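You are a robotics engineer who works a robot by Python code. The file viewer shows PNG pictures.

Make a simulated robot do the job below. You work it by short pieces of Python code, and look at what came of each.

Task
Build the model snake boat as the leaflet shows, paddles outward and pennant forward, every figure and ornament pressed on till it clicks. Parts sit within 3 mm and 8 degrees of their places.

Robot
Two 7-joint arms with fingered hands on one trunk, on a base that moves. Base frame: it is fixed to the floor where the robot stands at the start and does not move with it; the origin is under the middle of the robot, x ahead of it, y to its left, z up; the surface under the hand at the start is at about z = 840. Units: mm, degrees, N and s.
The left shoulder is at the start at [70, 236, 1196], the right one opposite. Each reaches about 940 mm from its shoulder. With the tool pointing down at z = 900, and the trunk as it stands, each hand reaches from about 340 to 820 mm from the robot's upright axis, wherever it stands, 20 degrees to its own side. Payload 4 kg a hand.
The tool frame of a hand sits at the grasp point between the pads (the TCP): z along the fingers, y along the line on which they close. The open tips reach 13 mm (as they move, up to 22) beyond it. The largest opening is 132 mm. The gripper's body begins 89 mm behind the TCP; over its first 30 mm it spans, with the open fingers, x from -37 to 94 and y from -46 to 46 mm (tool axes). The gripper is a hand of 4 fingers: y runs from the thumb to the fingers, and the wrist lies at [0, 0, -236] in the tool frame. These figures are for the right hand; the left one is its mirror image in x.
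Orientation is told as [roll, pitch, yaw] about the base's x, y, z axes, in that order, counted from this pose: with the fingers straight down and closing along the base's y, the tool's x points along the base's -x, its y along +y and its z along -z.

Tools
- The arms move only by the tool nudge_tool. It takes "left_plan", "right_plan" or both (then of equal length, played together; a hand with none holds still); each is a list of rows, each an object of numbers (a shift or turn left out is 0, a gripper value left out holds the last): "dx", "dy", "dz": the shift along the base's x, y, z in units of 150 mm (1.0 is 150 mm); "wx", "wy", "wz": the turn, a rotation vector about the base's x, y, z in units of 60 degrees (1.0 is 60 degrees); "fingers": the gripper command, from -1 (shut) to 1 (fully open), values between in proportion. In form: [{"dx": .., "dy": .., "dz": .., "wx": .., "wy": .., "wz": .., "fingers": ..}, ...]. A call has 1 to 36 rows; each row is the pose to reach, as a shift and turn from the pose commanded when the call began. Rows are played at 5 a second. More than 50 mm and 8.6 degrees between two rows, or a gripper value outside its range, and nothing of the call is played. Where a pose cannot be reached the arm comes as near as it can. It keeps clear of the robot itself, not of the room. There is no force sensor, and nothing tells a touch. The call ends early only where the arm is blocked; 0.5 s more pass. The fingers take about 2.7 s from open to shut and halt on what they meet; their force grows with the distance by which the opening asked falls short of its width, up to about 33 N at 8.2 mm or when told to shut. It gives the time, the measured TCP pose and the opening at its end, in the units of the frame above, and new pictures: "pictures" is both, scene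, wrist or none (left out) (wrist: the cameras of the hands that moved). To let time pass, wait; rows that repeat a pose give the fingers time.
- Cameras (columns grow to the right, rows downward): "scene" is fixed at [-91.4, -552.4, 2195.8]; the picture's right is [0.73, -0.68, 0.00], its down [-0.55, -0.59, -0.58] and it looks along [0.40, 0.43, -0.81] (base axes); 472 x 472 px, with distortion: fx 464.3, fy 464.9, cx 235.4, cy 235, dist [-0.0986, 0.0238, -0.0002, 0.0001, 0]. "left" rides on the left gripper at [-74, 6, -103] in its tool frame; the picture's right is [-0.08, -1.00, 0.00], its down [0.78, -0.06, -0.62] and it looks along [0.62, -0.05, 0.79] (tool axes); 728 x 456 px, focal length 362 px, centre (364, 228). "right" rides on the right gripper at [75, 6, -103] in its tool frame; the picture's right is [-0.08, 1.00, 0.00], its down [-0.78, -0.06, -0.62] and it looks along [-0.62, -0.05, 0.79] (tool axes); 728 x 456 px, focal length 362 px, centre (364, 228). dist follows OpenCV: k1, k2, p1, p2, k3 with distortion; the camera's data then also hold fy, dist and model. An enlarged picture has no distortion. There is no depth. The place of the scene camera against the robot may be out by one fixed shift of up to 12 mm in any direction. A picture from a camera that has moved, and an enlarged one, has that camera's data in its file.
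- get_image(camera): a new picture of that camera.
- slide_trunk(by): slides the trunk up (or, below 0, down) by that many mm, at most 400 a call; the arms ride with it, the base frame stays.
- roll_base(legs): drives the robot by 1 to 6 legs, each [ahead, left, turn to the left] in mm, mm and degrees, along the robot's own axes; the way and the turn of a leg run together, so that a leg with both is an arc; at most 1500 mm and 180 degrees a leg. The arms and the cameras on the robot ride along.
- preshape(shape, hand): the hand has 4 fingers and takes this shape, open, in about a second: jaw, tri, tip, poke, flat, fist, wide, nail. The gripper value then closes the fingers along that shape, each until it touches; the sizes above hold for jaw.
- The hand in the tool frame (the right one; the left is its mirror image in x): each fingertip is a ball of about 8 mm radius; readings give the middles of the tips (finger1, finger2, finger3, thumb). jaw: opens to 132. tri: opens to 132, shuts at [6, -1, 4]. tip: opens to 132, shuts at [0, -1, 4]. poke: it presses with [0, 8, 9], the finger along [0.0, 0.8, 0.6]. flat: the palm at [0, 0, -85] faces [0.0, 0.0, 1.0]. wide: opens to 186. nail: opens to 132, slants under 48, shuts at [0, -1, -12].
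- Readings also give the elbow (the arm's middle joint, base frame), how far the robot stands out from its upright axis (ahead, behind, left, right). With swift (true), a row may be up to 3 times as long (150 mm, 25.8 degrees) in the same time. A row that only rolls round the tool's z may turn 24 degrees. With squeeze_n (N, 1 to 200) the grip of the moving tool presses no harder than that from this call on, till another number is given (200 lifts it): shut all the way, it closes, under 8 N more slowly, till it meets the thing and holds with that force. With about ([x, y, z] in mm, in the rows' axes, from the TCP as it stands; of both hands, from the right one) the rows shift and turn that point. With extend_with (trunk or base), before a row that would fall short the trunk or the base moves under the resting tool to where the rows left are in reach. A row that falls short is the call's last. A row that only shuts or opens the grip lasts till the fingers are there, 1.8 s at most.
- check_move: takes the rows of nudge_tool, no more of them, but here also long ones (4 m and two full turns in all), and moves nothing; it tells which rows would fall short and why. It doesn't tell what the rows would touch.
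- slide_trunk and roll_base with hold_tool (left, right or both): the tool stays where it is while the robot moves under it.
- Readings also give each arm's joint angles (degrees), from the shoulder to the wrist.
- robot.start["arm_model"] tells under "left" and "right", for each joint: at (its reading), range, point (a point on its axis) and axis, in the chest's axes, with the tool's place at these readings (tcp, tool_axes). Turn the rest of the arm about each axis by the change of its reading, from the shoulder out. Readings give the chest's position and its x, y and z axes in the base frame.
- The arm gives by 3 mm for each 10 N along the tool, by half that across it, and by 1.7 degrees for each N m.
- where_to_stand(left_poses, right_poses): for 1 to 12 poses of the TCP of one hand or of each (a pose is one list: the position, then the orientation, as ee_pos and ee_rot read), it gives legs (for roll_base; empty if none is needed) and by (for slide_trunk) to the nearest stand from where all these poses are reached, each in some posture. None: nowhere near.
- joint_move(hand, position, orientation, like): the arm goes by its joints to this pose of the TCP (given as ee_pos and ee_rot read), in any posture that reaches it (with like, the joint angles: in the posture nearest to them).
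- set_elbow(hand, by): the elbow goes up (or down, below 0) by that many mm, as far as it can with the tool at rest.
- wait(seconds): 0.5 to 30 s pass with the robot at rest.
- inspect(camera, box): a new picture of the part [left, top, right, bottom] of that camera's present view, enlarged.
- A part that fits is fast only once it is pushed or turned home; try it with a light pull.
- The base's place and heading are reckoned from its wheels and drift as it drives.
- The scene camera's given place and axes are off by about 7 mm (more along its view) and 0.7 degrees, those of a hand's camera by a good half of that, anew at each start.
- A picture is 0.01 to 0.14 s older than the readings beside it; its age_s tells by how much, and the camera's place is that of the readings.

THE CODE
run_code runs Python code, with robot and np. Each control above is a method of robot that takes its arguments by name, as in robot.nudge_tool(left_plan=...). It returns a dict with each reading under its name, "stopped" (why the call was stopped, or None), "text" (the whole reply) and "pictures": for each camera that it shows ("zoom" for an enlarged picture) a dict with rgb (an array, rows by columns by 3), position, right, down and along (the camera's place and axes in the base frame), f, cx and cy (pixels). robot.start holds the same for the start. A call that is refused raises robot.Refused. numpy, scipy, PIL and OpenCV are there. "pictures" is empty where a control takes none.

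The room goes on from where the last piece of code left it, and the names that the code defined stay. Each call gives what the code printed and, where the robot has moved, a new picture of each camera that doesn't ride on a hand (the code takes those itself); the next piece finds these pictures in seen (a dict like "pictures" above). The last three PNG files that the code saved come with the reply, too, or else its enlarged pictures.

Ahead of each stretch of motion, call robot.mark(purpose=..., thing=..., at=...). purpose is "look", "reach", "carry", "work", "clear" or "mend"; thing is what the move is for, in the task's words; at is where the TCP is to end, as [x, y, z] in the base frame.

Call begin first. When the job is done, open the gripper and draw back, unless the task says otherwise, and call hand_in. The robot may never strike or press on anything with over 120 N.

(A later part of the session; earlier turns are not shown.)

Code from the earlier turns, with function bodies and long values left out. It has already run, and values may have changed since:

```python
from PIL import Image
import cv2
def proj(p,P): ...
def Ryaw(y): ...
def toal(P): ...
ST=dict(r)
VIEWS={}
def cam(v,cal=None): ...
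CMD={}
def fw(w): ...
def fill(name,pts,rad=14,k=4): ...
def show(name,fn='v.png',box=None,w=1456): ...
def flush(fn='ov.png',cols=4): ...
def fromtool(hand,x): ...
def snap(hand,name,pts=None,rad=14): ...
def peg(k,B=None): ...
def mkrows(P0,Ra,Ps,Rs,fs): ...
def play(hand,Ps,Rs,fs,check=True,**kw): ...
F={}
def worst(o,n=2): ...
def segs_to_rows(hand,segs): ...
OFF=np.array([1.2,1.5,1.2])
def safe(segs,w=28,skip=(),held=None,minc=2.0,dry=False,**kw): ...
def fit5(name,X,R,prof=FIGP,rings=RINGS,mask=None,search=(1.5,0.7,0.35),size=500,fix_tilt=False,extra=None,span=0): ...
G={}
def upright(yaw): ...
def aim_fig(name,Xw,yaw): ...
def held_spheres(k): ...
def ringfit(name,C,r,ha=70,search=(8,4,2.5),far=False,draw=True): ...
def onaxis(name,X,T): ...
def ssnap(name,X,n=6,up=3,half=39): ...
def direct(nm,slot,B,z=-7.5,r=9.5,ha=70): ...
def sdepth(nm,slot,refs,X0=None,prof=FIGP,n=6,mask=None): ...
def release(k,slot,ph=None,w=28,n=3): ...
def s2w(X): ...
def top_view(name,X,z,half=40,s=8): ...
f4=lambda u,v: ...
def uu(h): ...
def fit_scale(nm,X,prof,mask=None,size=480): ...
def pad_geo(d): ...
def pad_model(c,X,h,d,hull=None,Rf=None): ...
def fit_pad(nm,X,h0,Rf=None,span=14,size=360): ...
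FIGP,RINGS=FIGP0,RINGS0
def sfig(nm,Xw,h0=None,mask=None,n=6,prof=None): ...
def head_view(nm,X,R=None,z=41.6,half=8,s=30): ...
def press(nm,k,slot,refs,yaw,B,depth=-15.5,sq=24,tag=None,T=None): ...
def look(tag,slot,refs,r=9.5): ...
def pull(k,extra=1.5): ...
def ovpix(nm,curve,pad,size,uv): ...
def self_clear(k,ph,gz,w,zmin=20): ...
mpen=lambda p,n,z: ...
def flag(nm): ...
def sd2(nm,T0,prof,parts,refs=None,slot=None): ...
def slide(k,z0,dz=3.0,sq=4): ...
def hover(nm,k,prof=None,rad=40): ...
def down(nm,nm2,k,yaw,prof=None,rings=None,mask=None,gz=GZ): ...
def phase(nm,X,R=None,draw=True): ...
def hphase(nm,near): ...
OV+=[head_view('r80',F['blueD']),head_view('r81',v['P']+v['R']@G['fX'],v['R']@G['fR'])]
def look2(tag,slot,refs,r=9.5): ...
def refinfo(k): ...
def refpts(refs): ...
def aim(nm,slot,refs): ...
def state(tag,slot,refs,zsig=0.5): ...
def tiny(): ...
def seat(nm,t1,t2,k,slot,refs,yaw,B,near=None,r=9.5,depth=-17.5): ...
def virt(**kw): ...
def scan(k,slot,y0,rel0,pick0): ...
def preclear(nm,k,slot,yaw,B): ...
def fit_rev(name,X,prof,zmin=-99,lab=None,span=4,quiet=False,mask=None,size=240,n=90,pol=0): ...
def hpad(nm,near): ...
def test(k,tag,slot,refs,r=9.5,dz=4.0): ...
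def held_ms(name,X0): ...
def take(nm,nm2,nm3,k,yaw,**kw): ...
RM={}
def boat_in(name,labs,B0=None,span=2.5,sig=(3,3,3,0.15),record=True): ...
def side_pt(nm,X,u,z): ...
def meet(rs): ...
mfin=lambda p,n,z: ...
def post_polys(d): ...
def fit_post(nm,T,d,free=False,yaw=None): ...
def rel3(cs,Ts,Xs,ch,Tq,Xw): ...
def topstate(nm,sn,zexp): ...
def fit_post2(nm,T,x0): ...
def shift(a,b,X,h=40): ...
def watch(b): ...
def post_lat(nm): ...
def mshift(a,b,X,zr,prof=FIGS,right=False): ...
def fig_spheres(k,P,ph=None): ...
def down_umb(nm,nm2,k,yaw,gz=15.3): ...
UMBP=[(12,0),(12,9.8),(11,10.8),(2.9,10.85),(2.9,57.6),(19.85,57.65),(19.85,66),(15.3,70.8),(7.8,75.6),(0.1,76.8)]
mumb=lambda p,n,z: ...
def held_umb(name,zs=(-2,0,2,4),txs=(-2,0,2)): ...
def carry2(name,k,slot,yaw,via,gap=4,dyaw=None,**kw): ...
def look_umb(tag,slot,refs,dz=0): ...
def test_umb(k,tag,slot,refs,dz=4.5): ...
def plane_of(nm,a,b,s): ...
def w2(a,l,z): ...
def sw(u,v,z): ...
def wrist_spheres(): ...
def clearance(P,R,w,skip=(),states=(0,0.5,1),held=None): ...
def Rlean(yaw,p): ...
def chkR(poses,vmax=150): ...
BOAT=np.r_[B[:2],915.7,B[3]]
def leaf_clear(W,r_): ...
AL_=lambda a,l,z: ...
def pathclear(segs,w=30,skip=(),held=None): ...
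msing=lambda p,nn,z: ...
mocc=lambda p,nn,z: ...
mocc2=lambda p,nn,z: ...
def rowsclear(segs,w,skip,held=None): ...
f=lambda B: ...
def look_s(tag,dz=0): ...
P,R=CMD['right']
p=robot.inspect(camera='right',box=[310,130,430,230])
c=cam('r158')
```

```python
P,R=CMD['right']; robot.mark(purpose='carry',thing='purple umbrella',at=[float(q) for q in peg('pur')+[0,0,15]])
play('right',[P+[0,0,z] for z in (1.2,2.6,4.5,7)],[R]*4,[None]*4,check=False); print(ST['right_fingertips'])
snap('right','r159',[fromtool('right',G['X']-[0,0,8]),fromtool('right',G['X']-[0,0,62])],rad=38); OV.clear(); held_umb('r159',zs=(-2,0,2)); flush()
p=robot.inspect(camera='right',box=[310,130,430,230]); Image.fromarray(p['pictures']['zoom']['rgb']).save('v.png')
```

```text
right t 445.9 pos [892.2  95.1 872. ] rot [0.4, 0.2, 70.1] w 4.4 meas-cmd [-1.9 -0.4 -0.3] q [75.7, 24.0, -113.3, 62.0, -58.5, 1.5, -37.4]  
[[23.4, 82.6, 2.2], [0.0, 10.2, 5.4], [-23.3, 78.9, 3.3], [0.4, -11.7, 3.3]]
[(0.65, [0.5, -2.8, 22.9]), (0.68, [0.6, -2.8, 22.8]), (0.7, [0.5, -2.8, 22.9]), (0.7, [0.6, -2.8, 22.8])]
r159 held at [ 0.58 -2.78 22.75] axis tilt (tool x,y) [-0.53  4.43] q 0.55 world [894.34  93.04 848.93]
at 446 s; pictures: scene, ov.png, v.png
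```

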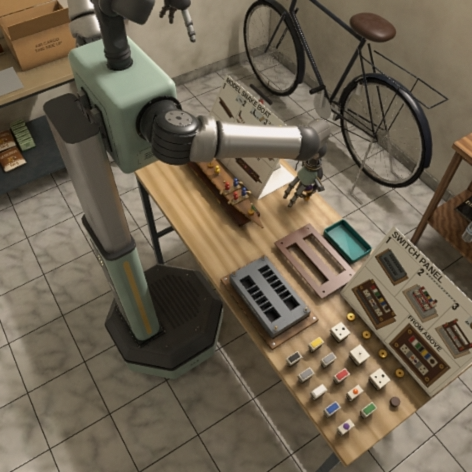

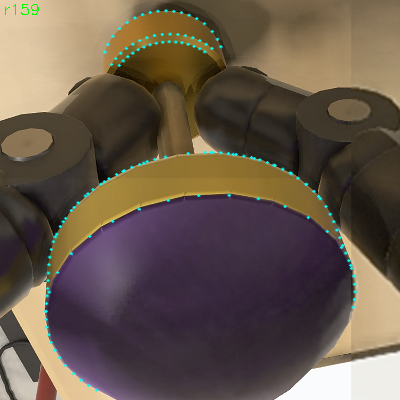

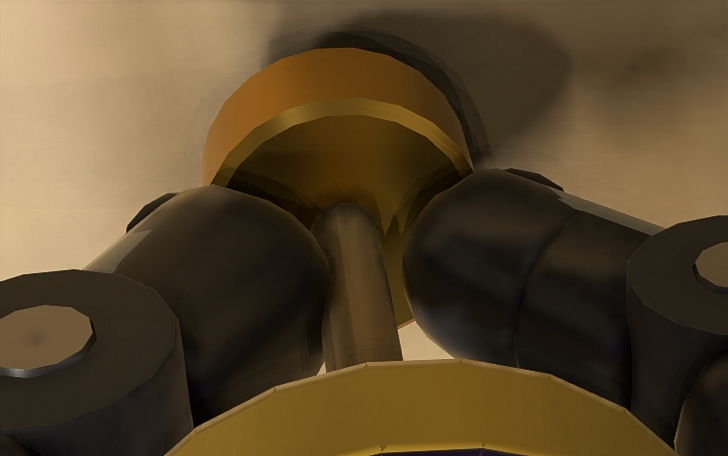

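```python
for y in (65,70,75,80,85,90): print(y,end=' '); preclear('r159','purple','pur',y,BOAT)
P=CMD['right'][0]
Pn,Rn=aim_fig('r159',peg('pur')+[0,0,4],76); Pn=Pn-(VIEWS['r159']['cmd'][0]-VIEWS['r159']['P'])+OFF
via=[P+[0,0,22],AL_(860,234,935),AL_(815,245,980),AL_(735,300,1003),AL_(660,385,1003)]
s=dict(pts=via+[Pn+[0,0,40],Pn],Rend=Rn,yawspan=(0.2,0.8),vmax=30,wmax=8.4)
PP,RR,FF=rowsclear([s],8,('purple','pur'),held_spheres('purple'))
P0_,Ra=CMD['right']; print(robot.check_move(right_plan=mkrows(P0_,Ra,PP,RR,FF))['text'][:300])
print('open at the end',worst(clearance(peg('pur')-upright(76)@G['X']+[0,0,-4],upright(76),56,('purple','pur')),4))
```

```text
65 at the press [('hull', 6.6), ('blueC', 21.8), ('bench', 26.2)]
70 at the press [('hull', 6.6), ('blueC', 24.1), ('bench', 27.5)]
75 at the press [('hull', 6.6), ('blueC', 26.5), ('bench', 28.8)]
80 at the press [('hull', 6.6), ('redD', 26.8), ('blueC', 28.8)]
85 at the press [('hull', 6.6), ('redD', 21.1), ('bench', 30.2)]
90 at the press [('hull', 6.6), ('redD', 15.4), ('bench', 28.7)]
[868.2 234.2 877.2] 69.8 [('leaflet', 44.4), ('plinth', 86.0)]
[868.2 234.2 891.8] 69.8 [('leaflet', 45.5), ('plinth', 91.7)]
[865.7 234.1 915.3] 69.8 [('leaflet', 48.6), ('hull', 94.7)]
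[858.9 234.  937.8] 69.8 [('leaflet', 48.3), ('hull', 97.0)]
[844.6 236.5 957.8] 69.9 [('leaflet', 48.8), ('blueD', 94.8)]
[824.8 241.7 974.3] 70.4 [('leaflet', 49.0), ('blueD', 90.4)]
[806.1 248.8 984.2] 70.9 [('leaflet', 49.8), ('pennant', 77.7)]
[786.3 260.  992.2] 71.5 [('leaflet', 42.2), ('pennant', 65.9)]
[766.  274.4 998.5] 72.0 [('leaflet', 40.0), ('blueD', 57.4)]
[ 746.2  290.3 1002.3] 72.5 [('leaflet', 40.4), ('blueD', 47.1)]
[ 728.2  306.2 1003. ] 73.0 [('leaflet', 35.6), ('blueD', 41.4)]
[ 710.8  323.3 1003. ] 73.6 [('leaflet', 39.4), ('blueD', 45.0)]
[ 693.9  341.7 1003. ] 74.1 [('redC', 41.5), ('leaflet', 42.7)]
[ 678.   360.8 1003. ] 74.6 [('leaflet', 38.7), ('blueD', 41.5)]
[ 663.6  379.9 1003. ] 75.2 [('blueC', 29.6), ('leaflet', 43.7)]
[ 649.6  401.4 1000.4] 75.7 [('blueC', 24.2), ('redD', 39.3)]
[635.5 425.7 990.2] 75.7 [('blueC', 27.8), ('redD', 34.1)]
[628.2 438.9 976. ] 75.7 [('blueC', 34.4), ('redD', 35.5)]
[628.1 439.  956.9] 75.7 [('blueC', 30.8), ('singer', 31.1)]
[628.1 439.  940.3] 75.7 [('hull', 16.8), ('singer', 28.2)]
[628.1 439.  934.4] 75.7 [('hull', 10.9), ('bench', 27.6)]
every row is in reach
right fingertips at the last pose, as now bent (base frame): [[602.0, 332.0, 938.0], [676.0, 337.0, 929.0], [616.0, 376.0, 937.0], [699.0, 332.0, 930.0]]
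open at the end [('hull', 10.0), ('bench', 28.5), ('blueC', 31.3), ('redD', 32.8)]
at 446 s; pictures: scene
```

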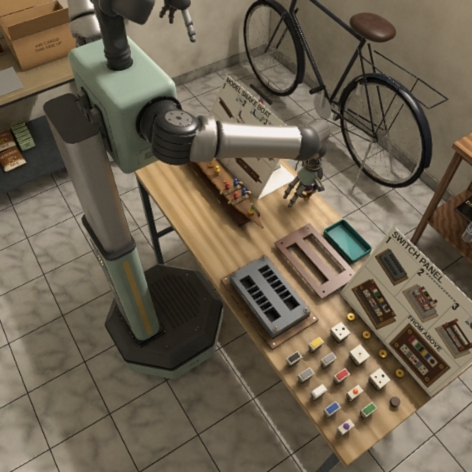

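```python
robot.mark(purpose='carry',thing='purple umbrella',at=[float(q) for q in Pn-OFF-[0,0,11]])
safe([s],w=8,skip=('purple','pur'),held=held_spheres('purple'),minc=4); print(ST['right_fingertips'])
snap('right','r160',[fromtool('right',G['X']-[0,0,8]),fromtool('right',G['X']-[0,0,62]),peg('pur')-[0,0,7]]+refpts(['redD','blueC']),rad=34); OV.clear(); held_umb('r160',zs=(-2,0,2)); flush(); show('r160')
for k in ['pur','sin']: print(k,proj(cam('r160'),peg(k))/4)
for k in ['redD','blueC','pink','singer']: print(k,proj(cam('r160'),F[k]+[0,0,10])/4)
```

```text
rows 21 clear [('hull', 10.9), ('blueC', 23.2), ('bench', 27.6)]
right t 450.4 pos [687.6 333.2 933. ] rot [4.2, -0.7, 75.5] w 4.4 meas-cmd [-1.4 -2.2 -1.4] q [80.8, 11.8, -114.0, 107.7, -66.2, -12.5, 10.4]  
[[22.9, 78.6, 3.5], [0.0, 10.2, 5.4], [-23.7, 77.9, 3.2], [0.4, -11.7, 3.3]]
[(0.51, [0.4, -2.9, 22.9]), (0.55, [0.4, -2.9, 22.9]), (0.55, [0.4, -2.8, 22.8]), (0.61, [0.4, -2.8, 22.8])]
r160 held at [ 0.45 -2.85 22.76] axis tilt (tool x,y) [-0.52  4.78] q 0.55 world [688.32 333.67 910.63]
pur [361.43066376 162.42577909]
sin [377.82974787 249.56510379]
redD [398.12923283  28.53972882]
blueC [283.84009288  50.872784  ]
pink [391.25380133 315.95874121]
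singer [378.3441672  252.88465383]
at 450 s; pictures: scene, ov.png, v.png
```

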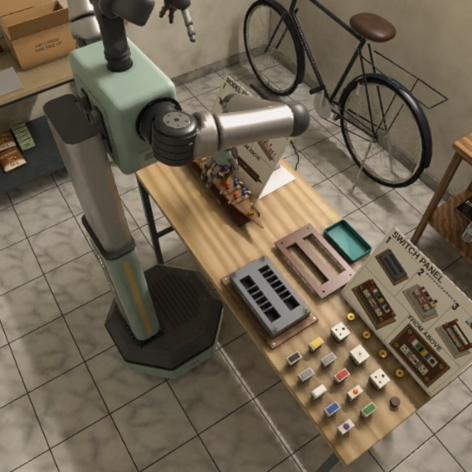

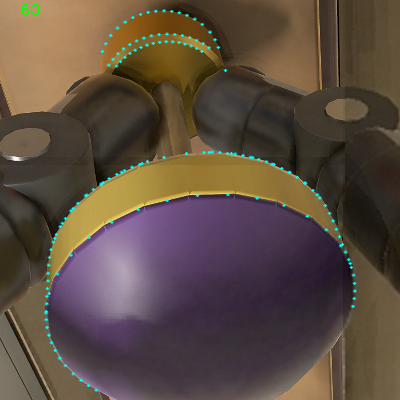

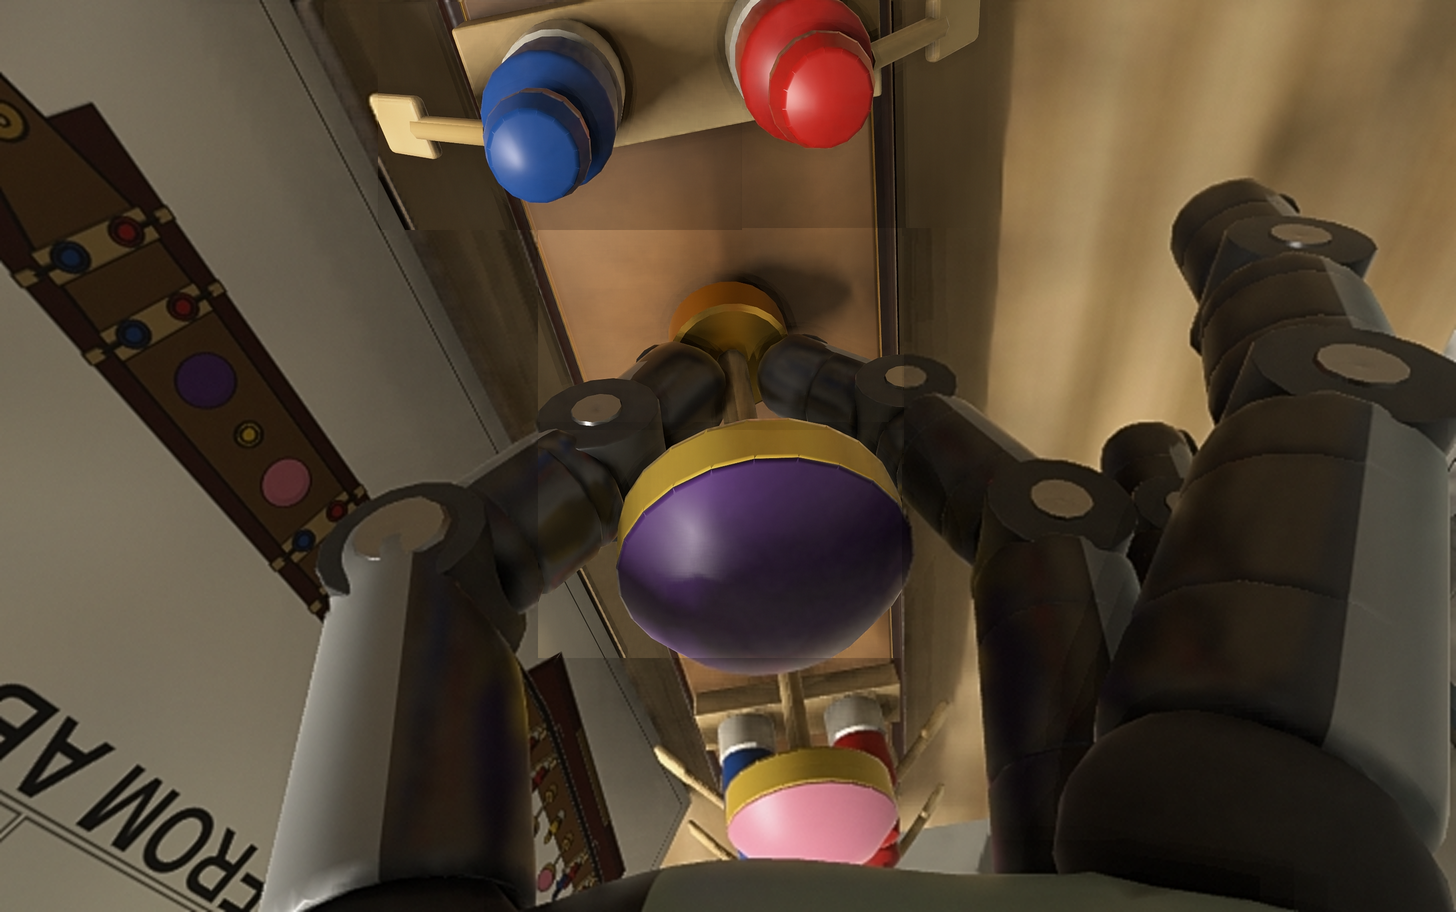

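```python
OV.clear(); nm='r160'; v=VIEWS[nm]; c=cam(nm)
fill(nm,[F['pink']+[0,0,62]],rad=30)
RM['redD']=lambda p,nn,z:(p[:,1]>14)
B=boat_in(nm,['redD','blueC'],span=3,sig=(3,3,0.7,0.1)); print('part - peg',(v['P']+v['R']@G['X']-peg('pur',B)).round(2))
for k in ['redD','blueC']:
    X0=peg(refinfo(k)[0],B); Xa,Ra,q=fit5(k and nm,X0,np.eye(3),FIGP,[(6.5,37.5,75),(5.3,41.6,85)],mask=lambda p,nn,z:p[:,1]>14,fix_tilt=True,size=400); print(k,(Xa-X0).round(2),q)
Xk=peg('pin',B)-[0,0,6.8]
Xa,Ra,q=fit5(nm,Xk,np.eye(3),UMBP,[(19.85,57.7,60),(19.85,66,75)],mask=lambda p,n,z:(z>57)&(z<69),fix_tilt=True,span=2,size=400); print('pink',(Xa-Xk).round(2),q)
flush(cols=3)
```

```text
r160 boat [697.03 382.52 915.43  -9.73] d [-0.14 -0.04  0.11  0.01] {'redD': 0.6, 'blueC': 0.7}
part - peg [-0.26  0.43  4.2 ]
redD [-0.04 -0.11  0.16] 0.9930861098025181
blueC [ 0.03  0.03 -0.  ] 0.6489208694892789
pink [-0.12  0.61 -0.69] 0.4280511428977747
at 450 s; pictures: ov.png
```

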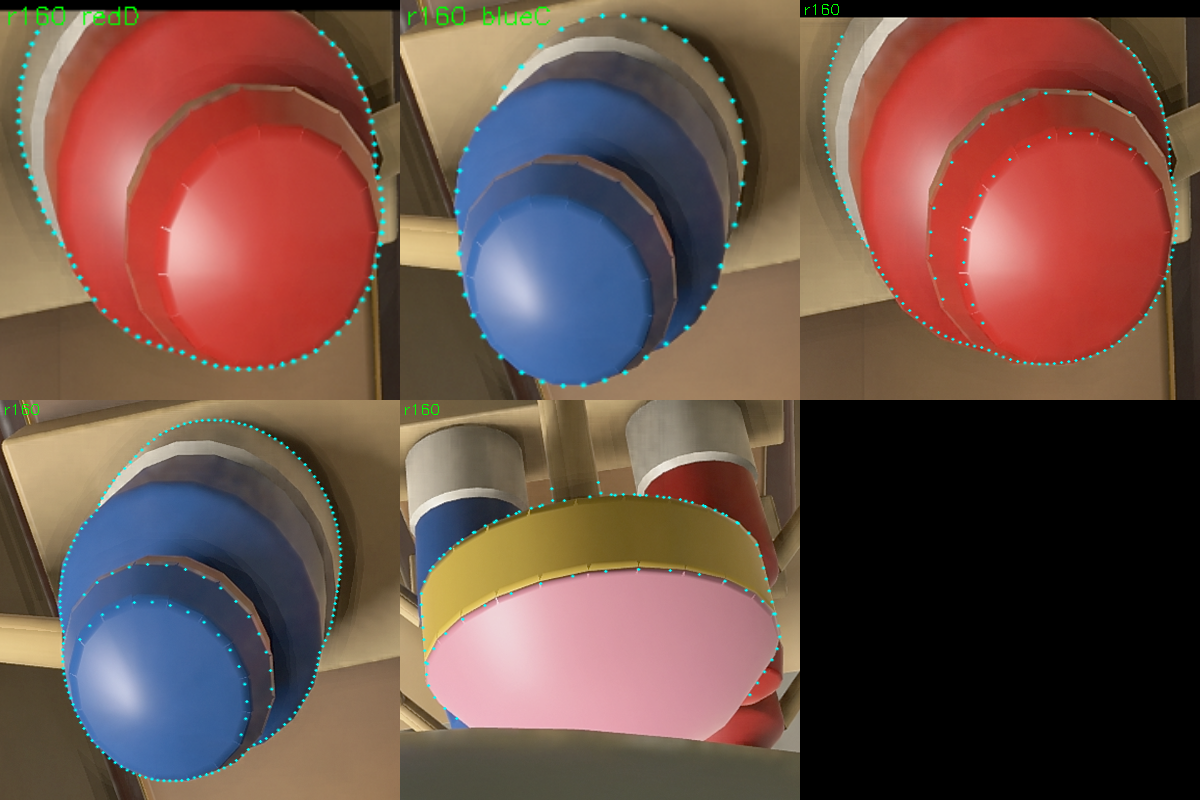

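```python
press('r160','purple','pur',['redD','blueC'],76,B,depth=-17.5,sq=18); print(ST['right_fingertips'])
look_umb('r161','pur',['redD','blueC'],-0.7); flush(); show('r161',box=[220,0,520,340],w=800)
```

```text
right t 452.3 pos [688.8 334.9 922.2] rot [4.8, -0.7, 76.1] w 6.5 meas-cmd [-0.7 -0.   9.5] q [79.5, 11.5, -114.7, 105.1, -65.2, -12.2, 7.7]  
[[22.9, 78.6, 3.5], [0.4, 11.7, 6.1], [-23.7, 77.9, 3.2], [0.4, -11.1, 2.7]]
[(0.58, [0.4, -2.3, 22.1]), (0.58, [0.4, -2.3, 22.1]), (0.58, [0.4, -2.3, 22.1]), (0.59, [0.4, -2.3, 22.1])]
r161 held at [ 0.47 -2.29 21.98] axis tilt (tool x,y) [-0.55  4.79] q 0.64 world [689.15 334.07 898.94]
r161 boat [697.65 383.08 915.4   -9.73] d [ 0.62  0.56 -0.03  0.  ] {'redD': 1.0, 'blueC': 1.0}
   part - peg [-0.05  0.27 -7.46] tilt in world [-0.04 -0.06] cmd depth -17.5 force ~32 N
   bottom edge: depth -6.98 r 11.88 lat 0.09 q 0.26
at 452 s; pictures: scene, ov.png, v.png
```

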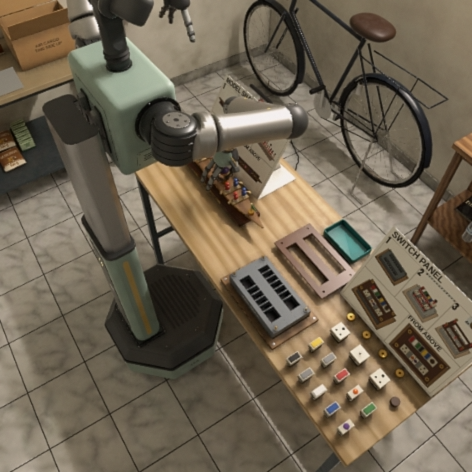

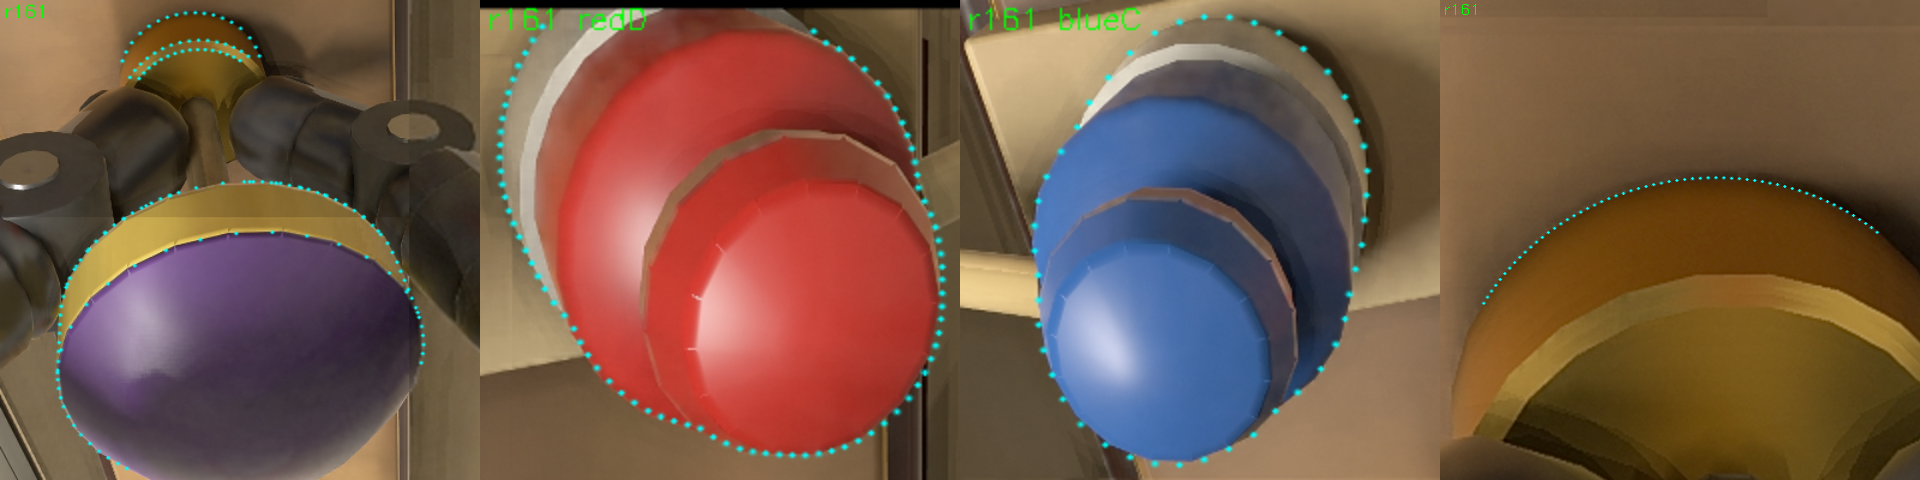

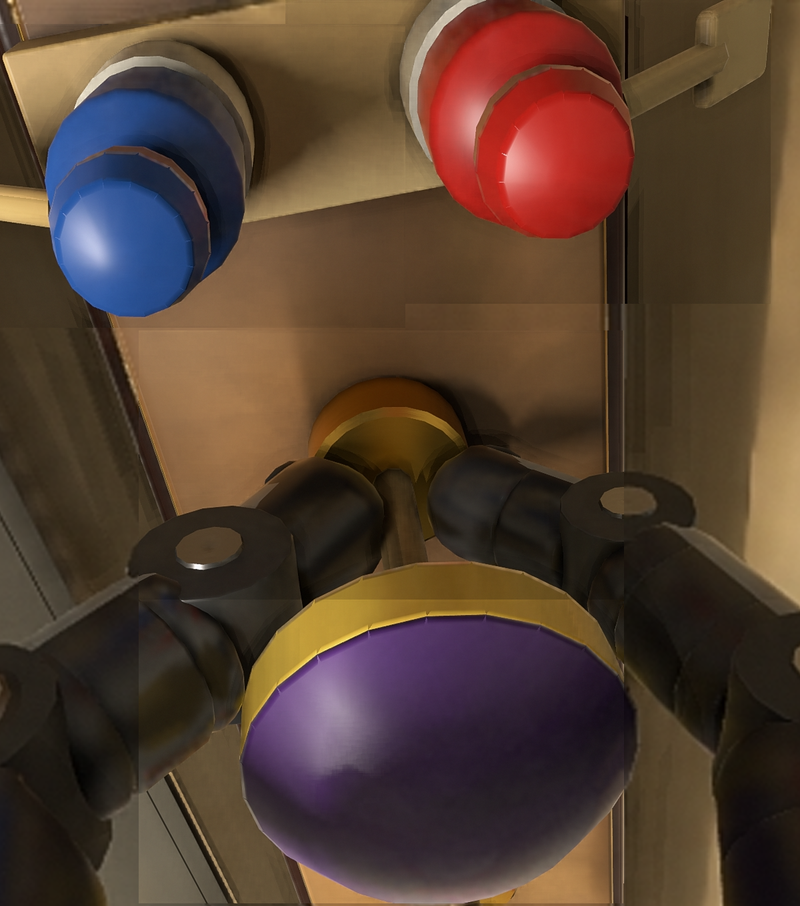

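```python
test_umb('purple','r162','pur',['redD','blueC'],dz=6.0); print(ST['right_fingertips'])
p=robot.inspect(camera='right',box=[310,130,430,230]); Image.fromarray(p['pictures']['zoom']['rgb']).save('v.png')
```

```text
right t 452.8 pos [688.6 335.  922.5] rot [4.8, -0.4, 75.8] w 6.5 meas-cmd [-0.9  0.1  0.1] q [79.6, 11.5, -114.6, 105.6, -65.5, -12.2, 8.2]  
right t 453.9 pos [689.3 334.1 928. ] rot [4.8, -0.4, 75.7] w 4.0 meas-cmd [-0.2 -0.8 -0.4] q [80.0, 11.6, -114.1, 106.4, -66.1, -12.0, 8.9]  
[(0.46, [-0.1, -3.7, 27.2]), (0.47, [-0.1, -3.7, 27.2]), (0.47, [-0.1, -3.7, 27.2]), (0.47, [-0.1, -3.7, 27.2])]
r162 held at [-0.08 -3.71 27.05] axis tilt (tool x,y) [-0.34  4.9 ] q 0.47 world [689.56 333.94 900.31]
r162 boat [698.04 383.3  915.6   -9.73] d [ 1.01  0.78  0.17 -0.  ] {'redD': 1.2, 'blueC': 1.3}
   part - peg [-0.03 -0.08 -6.29] tilt in world [-0.06 -0.09] cmd depth -1.78 force ~-3 N
   bottom edge: depth -6.51 r 11.93 lat -0.01 q 0.27
   tips slid 5.1
[[23.0, 80.8, 2.3], [-0.4, 7.9, 4.3], [-22.3, 81.9, 2.2], [0.6, -12.4, 3.8]]
at 454 s; pictures: scene, ov.png, v.png
```

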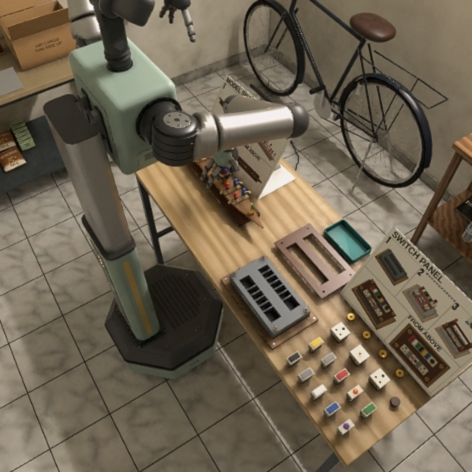

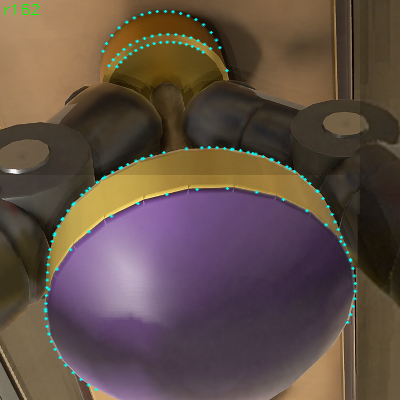

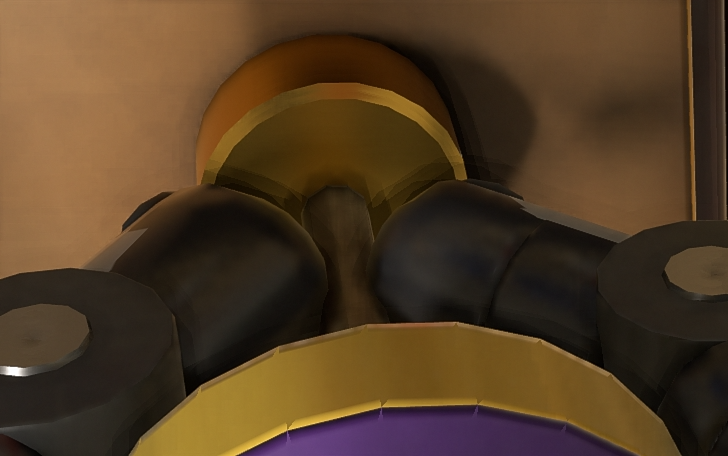

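```python
z1=G['X'][2]; zc=(CMD['right'][0]-G['P0'])[2]
play('right',[G['P0']+[0,0,zc+1.5],G['P0']+[0,0,zc+3.0]],[G['R0']]*2,[None]*2,squeeze_n=3)
look_umb('r163','pur',['redD','blueC'],2.0); print('tips slid %.1f'%(G['X'][2]-z1)); tiny(); print(ST['right_fingertips'])
p=robot.inspect(camera='right',box=[310,130,430,230]); Image.fromarray(p['pictures']['zoom']['rgb']).save('v.png')
```

```text
right t 454.6 pos [687.3 333.6 930.6] rot [4.8, -0.4, 75.8] w 3.7 meas-cmd [-2.2 -1.3 -0.8] q [80.3, 11.8, -113.9, 106.8, -66.3, -11.8, 9.1]  
[(0.48, [-0.0, -3.7, 30.4]), (0.49, [-0.0, -3.7, 30.4]), (0.49, [0.2, -3.7, 29.8]), (0.5, [-0.0, -3.7, 30.3])]
r163 held at [-2.000e-02 -3.710e+00  3.032e+01] axis tilt (tool x,y) [-0.35  4.89] q 0.44 world [688.58 333.66 900.08]
r163 boat [697.07 383.04 915.55  -9.73] d [ 0.04  0.52  0.13 -0.  ] {'redD': 1.0, 'blueC': 0.9}
   part - peg [-0.03 -0.1  -6.48] tilt in world [-0.06 -0.04] cmd depth 1.22 force ~-2 N
   bottom edge: depth -6.79 r 11.90 lat -0.03 q 0.19
tips slid 3.3
[[23.0, 89.4, -1.8], [-0.4, 7.9, 4.3], [-23.1, 89.2, -2.0], [0.6, -12.4, 3.8]]
at 455 s; pictures: scene, ov.png, v.png
```

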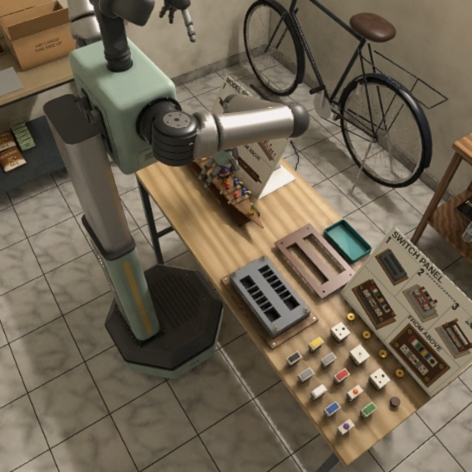

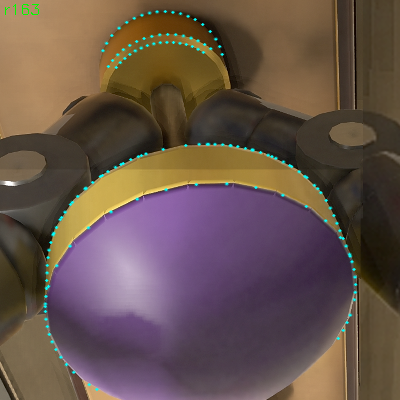

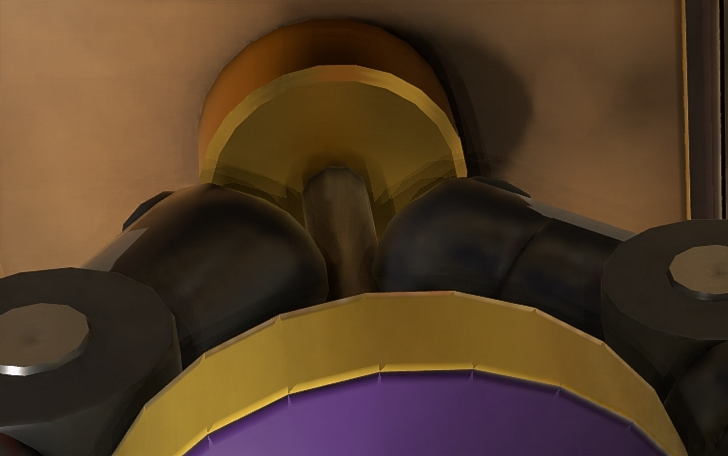

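```python
BOAT[:]=[697.1,382.8,915.5,-9.73]
release('purple','pur',ph=None,w=56,n=4)
P,R=CMD['right']; Pe=AL_(590,215,1110)
segs=[dict(pts=[P+[0,0,35],P+[0,0,72],AL_(622,390,1060),Pe],Rend=Ryaw(74),width=110,wspan=0.3,yawspan=(0.3,0.9),vmax=34)]
PP,RR,FF=rowsclear(segs,56,()); print(np.round(FF[::2] if None not in FF else [f or 0 for f in FF],2))
P0_,Ra=CMD['right']; print(robot.check_move(right_plan=mkrows(P0_,Ra,PP,RR,FF))['text'][:300])
snap('right','r164',[F['purple']+[0,0,8],F['purple']+[0,0,62]],rad=38); show('r164',w=1000)
```

```text
right t 457.2 pos [687.2 333.4 930.9] rot [4.8, -0.4, 75.8] w 54.7 meas-cmd [-2.3 -1.5 -0.5] q [80.4, 11.8, -113.9, 106.8, -66.3, -11.7, 9.1]  
   tips [[23.6, 101.9, -12.3], [0.1, 35.2, 5.2], [-23.0, 99.4, -8.3], [0.2, -36.8, 3.9]]
[628.6 438.7 937.2] 76.2 [('purple', 12.9), ('hull', 20.4)]
[628.6 438.7 954.5] 76.2 [('purple', 8.3), ('blueC', 33.6)]
[628.6 438.7 982.4] 76.2 [('purple', 9.9), ('blueC', 41.6)]
[ 628.5  437.9 1009.9] 76.2 [('purple', 29.9), ('leaflet', 57.3)]
[ 626.5  422.4 1034.9] 76.1 [('purple', 51.8), ('leaflet', 59.4)]
[ 623.2  397.9 1055.1] 75.8 [('leaflet', 65.8), ('purple', 77.0)]
[ 619.7  375.4 1068. ] 75.5 [('leaflet', 78.0), ('purple', 98.4)]
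[ 615.8  351.8 1079.5] 75.1 [('leaflet', 96.2), ('blueD', 111.5)]
[ 611.4  326.5 1089.9] 74.8 [('leaflet', 118.8), ('blueD', 121.8)]
[ 606.5  299.4 1098.6] 74.5 [('pennant', 133.1), ('blueD', 135.5)]
[ 600.9  270.4 1105.1] 74.2 [('pennant', 135.1), ('blueD', 151.9)]
[ 595.2  241.1 1108.9] 74.0 [('pennant', 140.4), ('blueD', 169.6)]
[ 591.3  221.6 1109.9] 74.0 [('pennant', 145.3), ('blueD', 181.6)]
[ 590.  215. 1110.] 74.0 [('pennant', 147.2), ('blueD', 185.7)]
[0.   0.   0.   0.   0.67 0.67 0.67 0.67 0.67 0.67 0.67 0.67 0.67 0.67]
right hand would fall short: row 12, 13, 14 (row 12: joint 4, 5 at its end (1 is at the shoulder); short by 30.0 mm and 1.0 degrees; the last pose is in reach with the trunk moved by -250.0 mm; with extend_with the robot looks for a place from which the rows are in reach)
right fingertips at the las
at 457 s; pictures: scene, v.png
```

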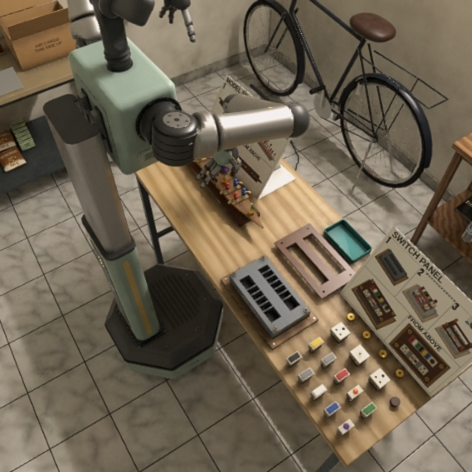

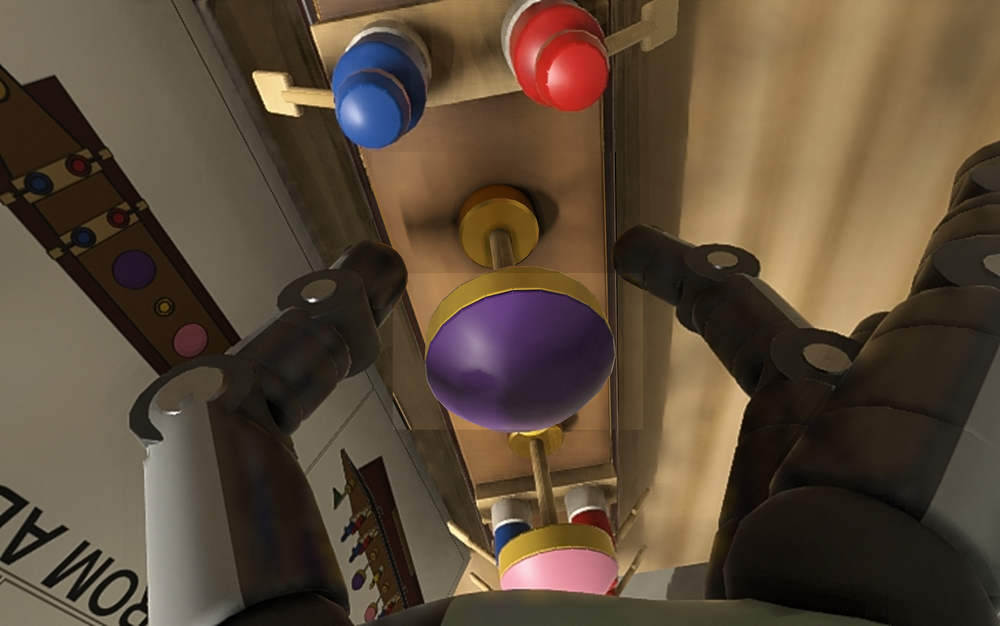

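```python
ok=None
for Pe in [AL_(630,170,1060),AL_(640,180,1050),AL_(655,170,1050),AL_(680,170,1040)]:
    segs=[dict(pts=[P+[0,0,35],P+[0,0,72],AL_(630,385,1040),Pe],Rend=Ryaw(76),width=120,wspan=0.3,yawspan=(0.3,0.9),vmax=34)]
    PP,RR,FF=segs_to_rows('right',segs); t=robot.check_move(right_plan=mkrows(*CMD['right'],PP,RR,FF))['text']; print(toal(Pe),t[:120])
    if t.startswith('every row'): ok=segs; break
assert ok
robot.mark(purpose='clear',thing='purple umbrella',at=[float(q) for q in Pe-OFF])
safe(ok,w=56)
snap('right','r165','all'); show('r165')
```

```text
[ 630.  170. 1060.] every row is in reach
right fingertips at the last pose, as now bent (base frame): [[542.0, 71.0, 1071.0], [613.0, 77.0,
rows 14 clear [('purple', 6.0), ('hull', 17.7), ('pegs', 29.7)]
right t 460.6 pos [ 646.8   67.  1059.2] rot [0.0, 0.0, 76.1] w 121.3 meas-cmd [-2.  -2.4 -0.8] q [105.7, 63.2, -121.4, 136.4, -72.7, -7.5, -14.2]
at 461 s; pictures: scene, v.png
```

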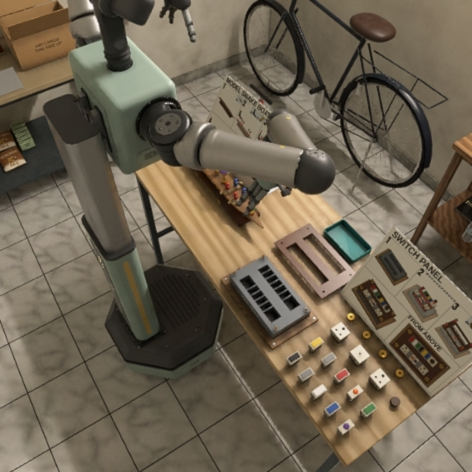

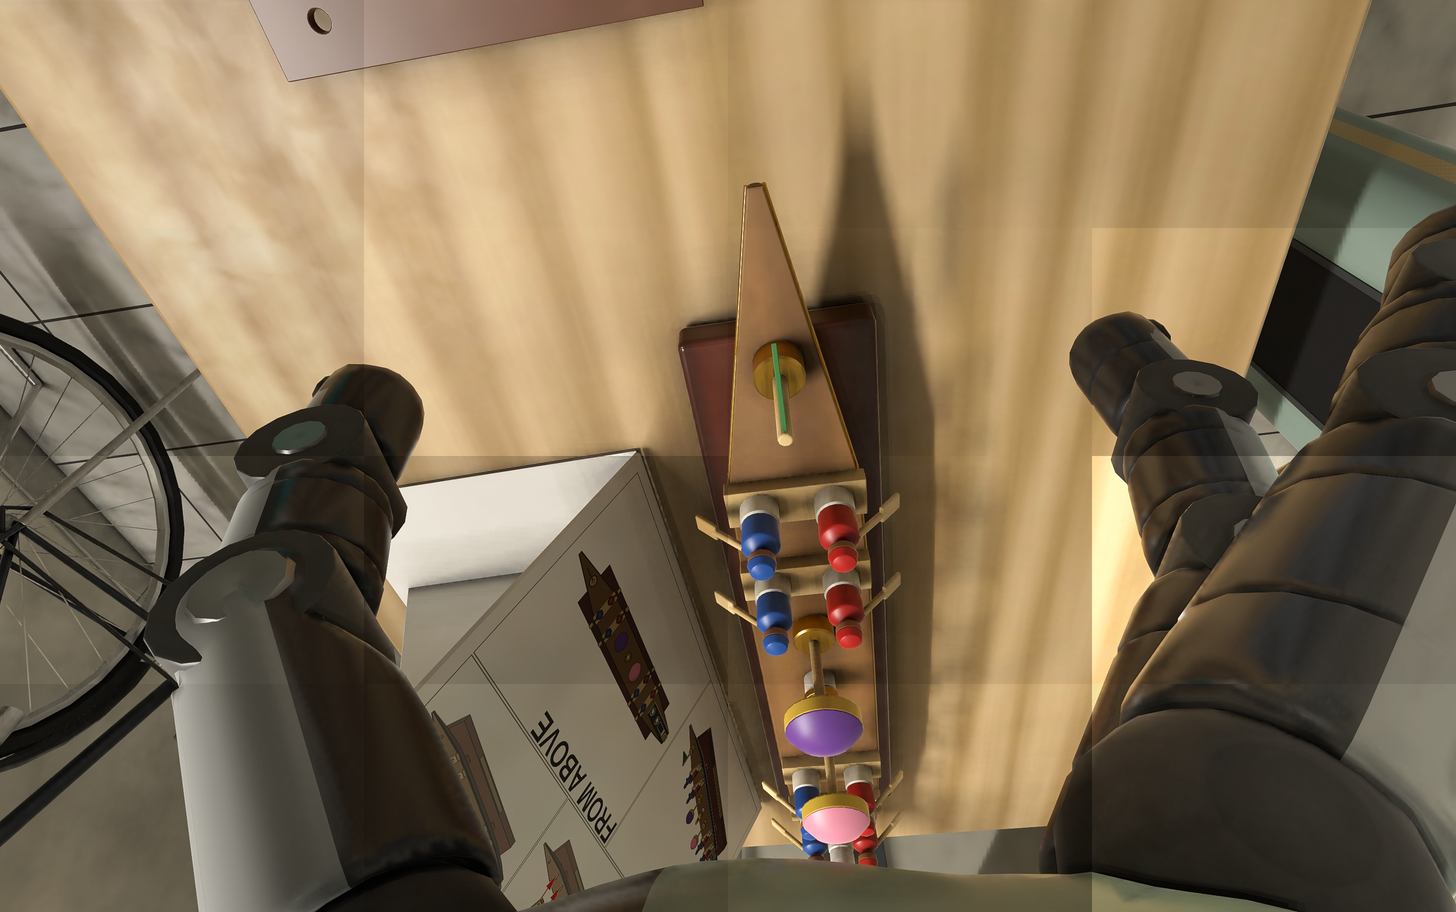

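```python
print('elbow',ST.get('right_elbow'))
pl=robot.get_image(camera='left')['pictures']['left']; Image.fromarray(pl['rgb']).resize((1456,912),Image.LANCZOS).save('left.png')
S=robot.get_image(camera='scene')['pictures']['scene']; S0=robot.start['pictures']['scene']
a=cv2.resize(S0['rgb'][200:460,200:472],None,fx=3,fy=3,interpolation=cv2.INTER_CUBIC); b=cv2.resize(S['rgb'][200:460,200:472],None,fx=3,fy=3,interpolation=cv2.INTER_CUBIC)
Image.fromarray(np.hstack([a,b])).save('cmp.png')
OV.clear(); nm='r165'
for k in ['redC','blueD','redD','blueC']:
    X0=peg(refinfo(k)[0]); Xa,Ra,q=fit5(nm,X0,np.eye(3),FIGP,RINGS,mask=lambda p,nn,z:(z<9)|(z>24),fix_tilt=True,span=3,size=300); print(k,(Xa-X0).round(2),round(q,2))
for k,sl in [('purple','pur'),('pink','pin')]:
    X0=peg(sl)-[0,0,6.8]; Xa,Ra,q=fit5(nm,X0,np.eye(3),UMBP,[(19.85,57.7,60),(19.85,66,75)],mask=lambda p,n,z:(z>57)&(z<69),fix_tilt=True,span=3,size=300); print(k,(Xa-X0).round(2),round(q,2))
flush(cols=3)
```

```text
elbow [508.6, -166.3, 1459.7]
redC [-1.08  0.93 -1.27] 0.48
blueD [-0.92  1.4  -1.87] 0.44
redD [-0.19  7.28 -6.58] 0.52
blueC [ 0.4   6.52 -5.9 ] 0.45
purple [-0.52  3.18 -2.78] 0.46
pink [-1.4   0.31 -1.15] 0.5
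at 461 s; pictures: left.png, cmp.png, ov.png
```

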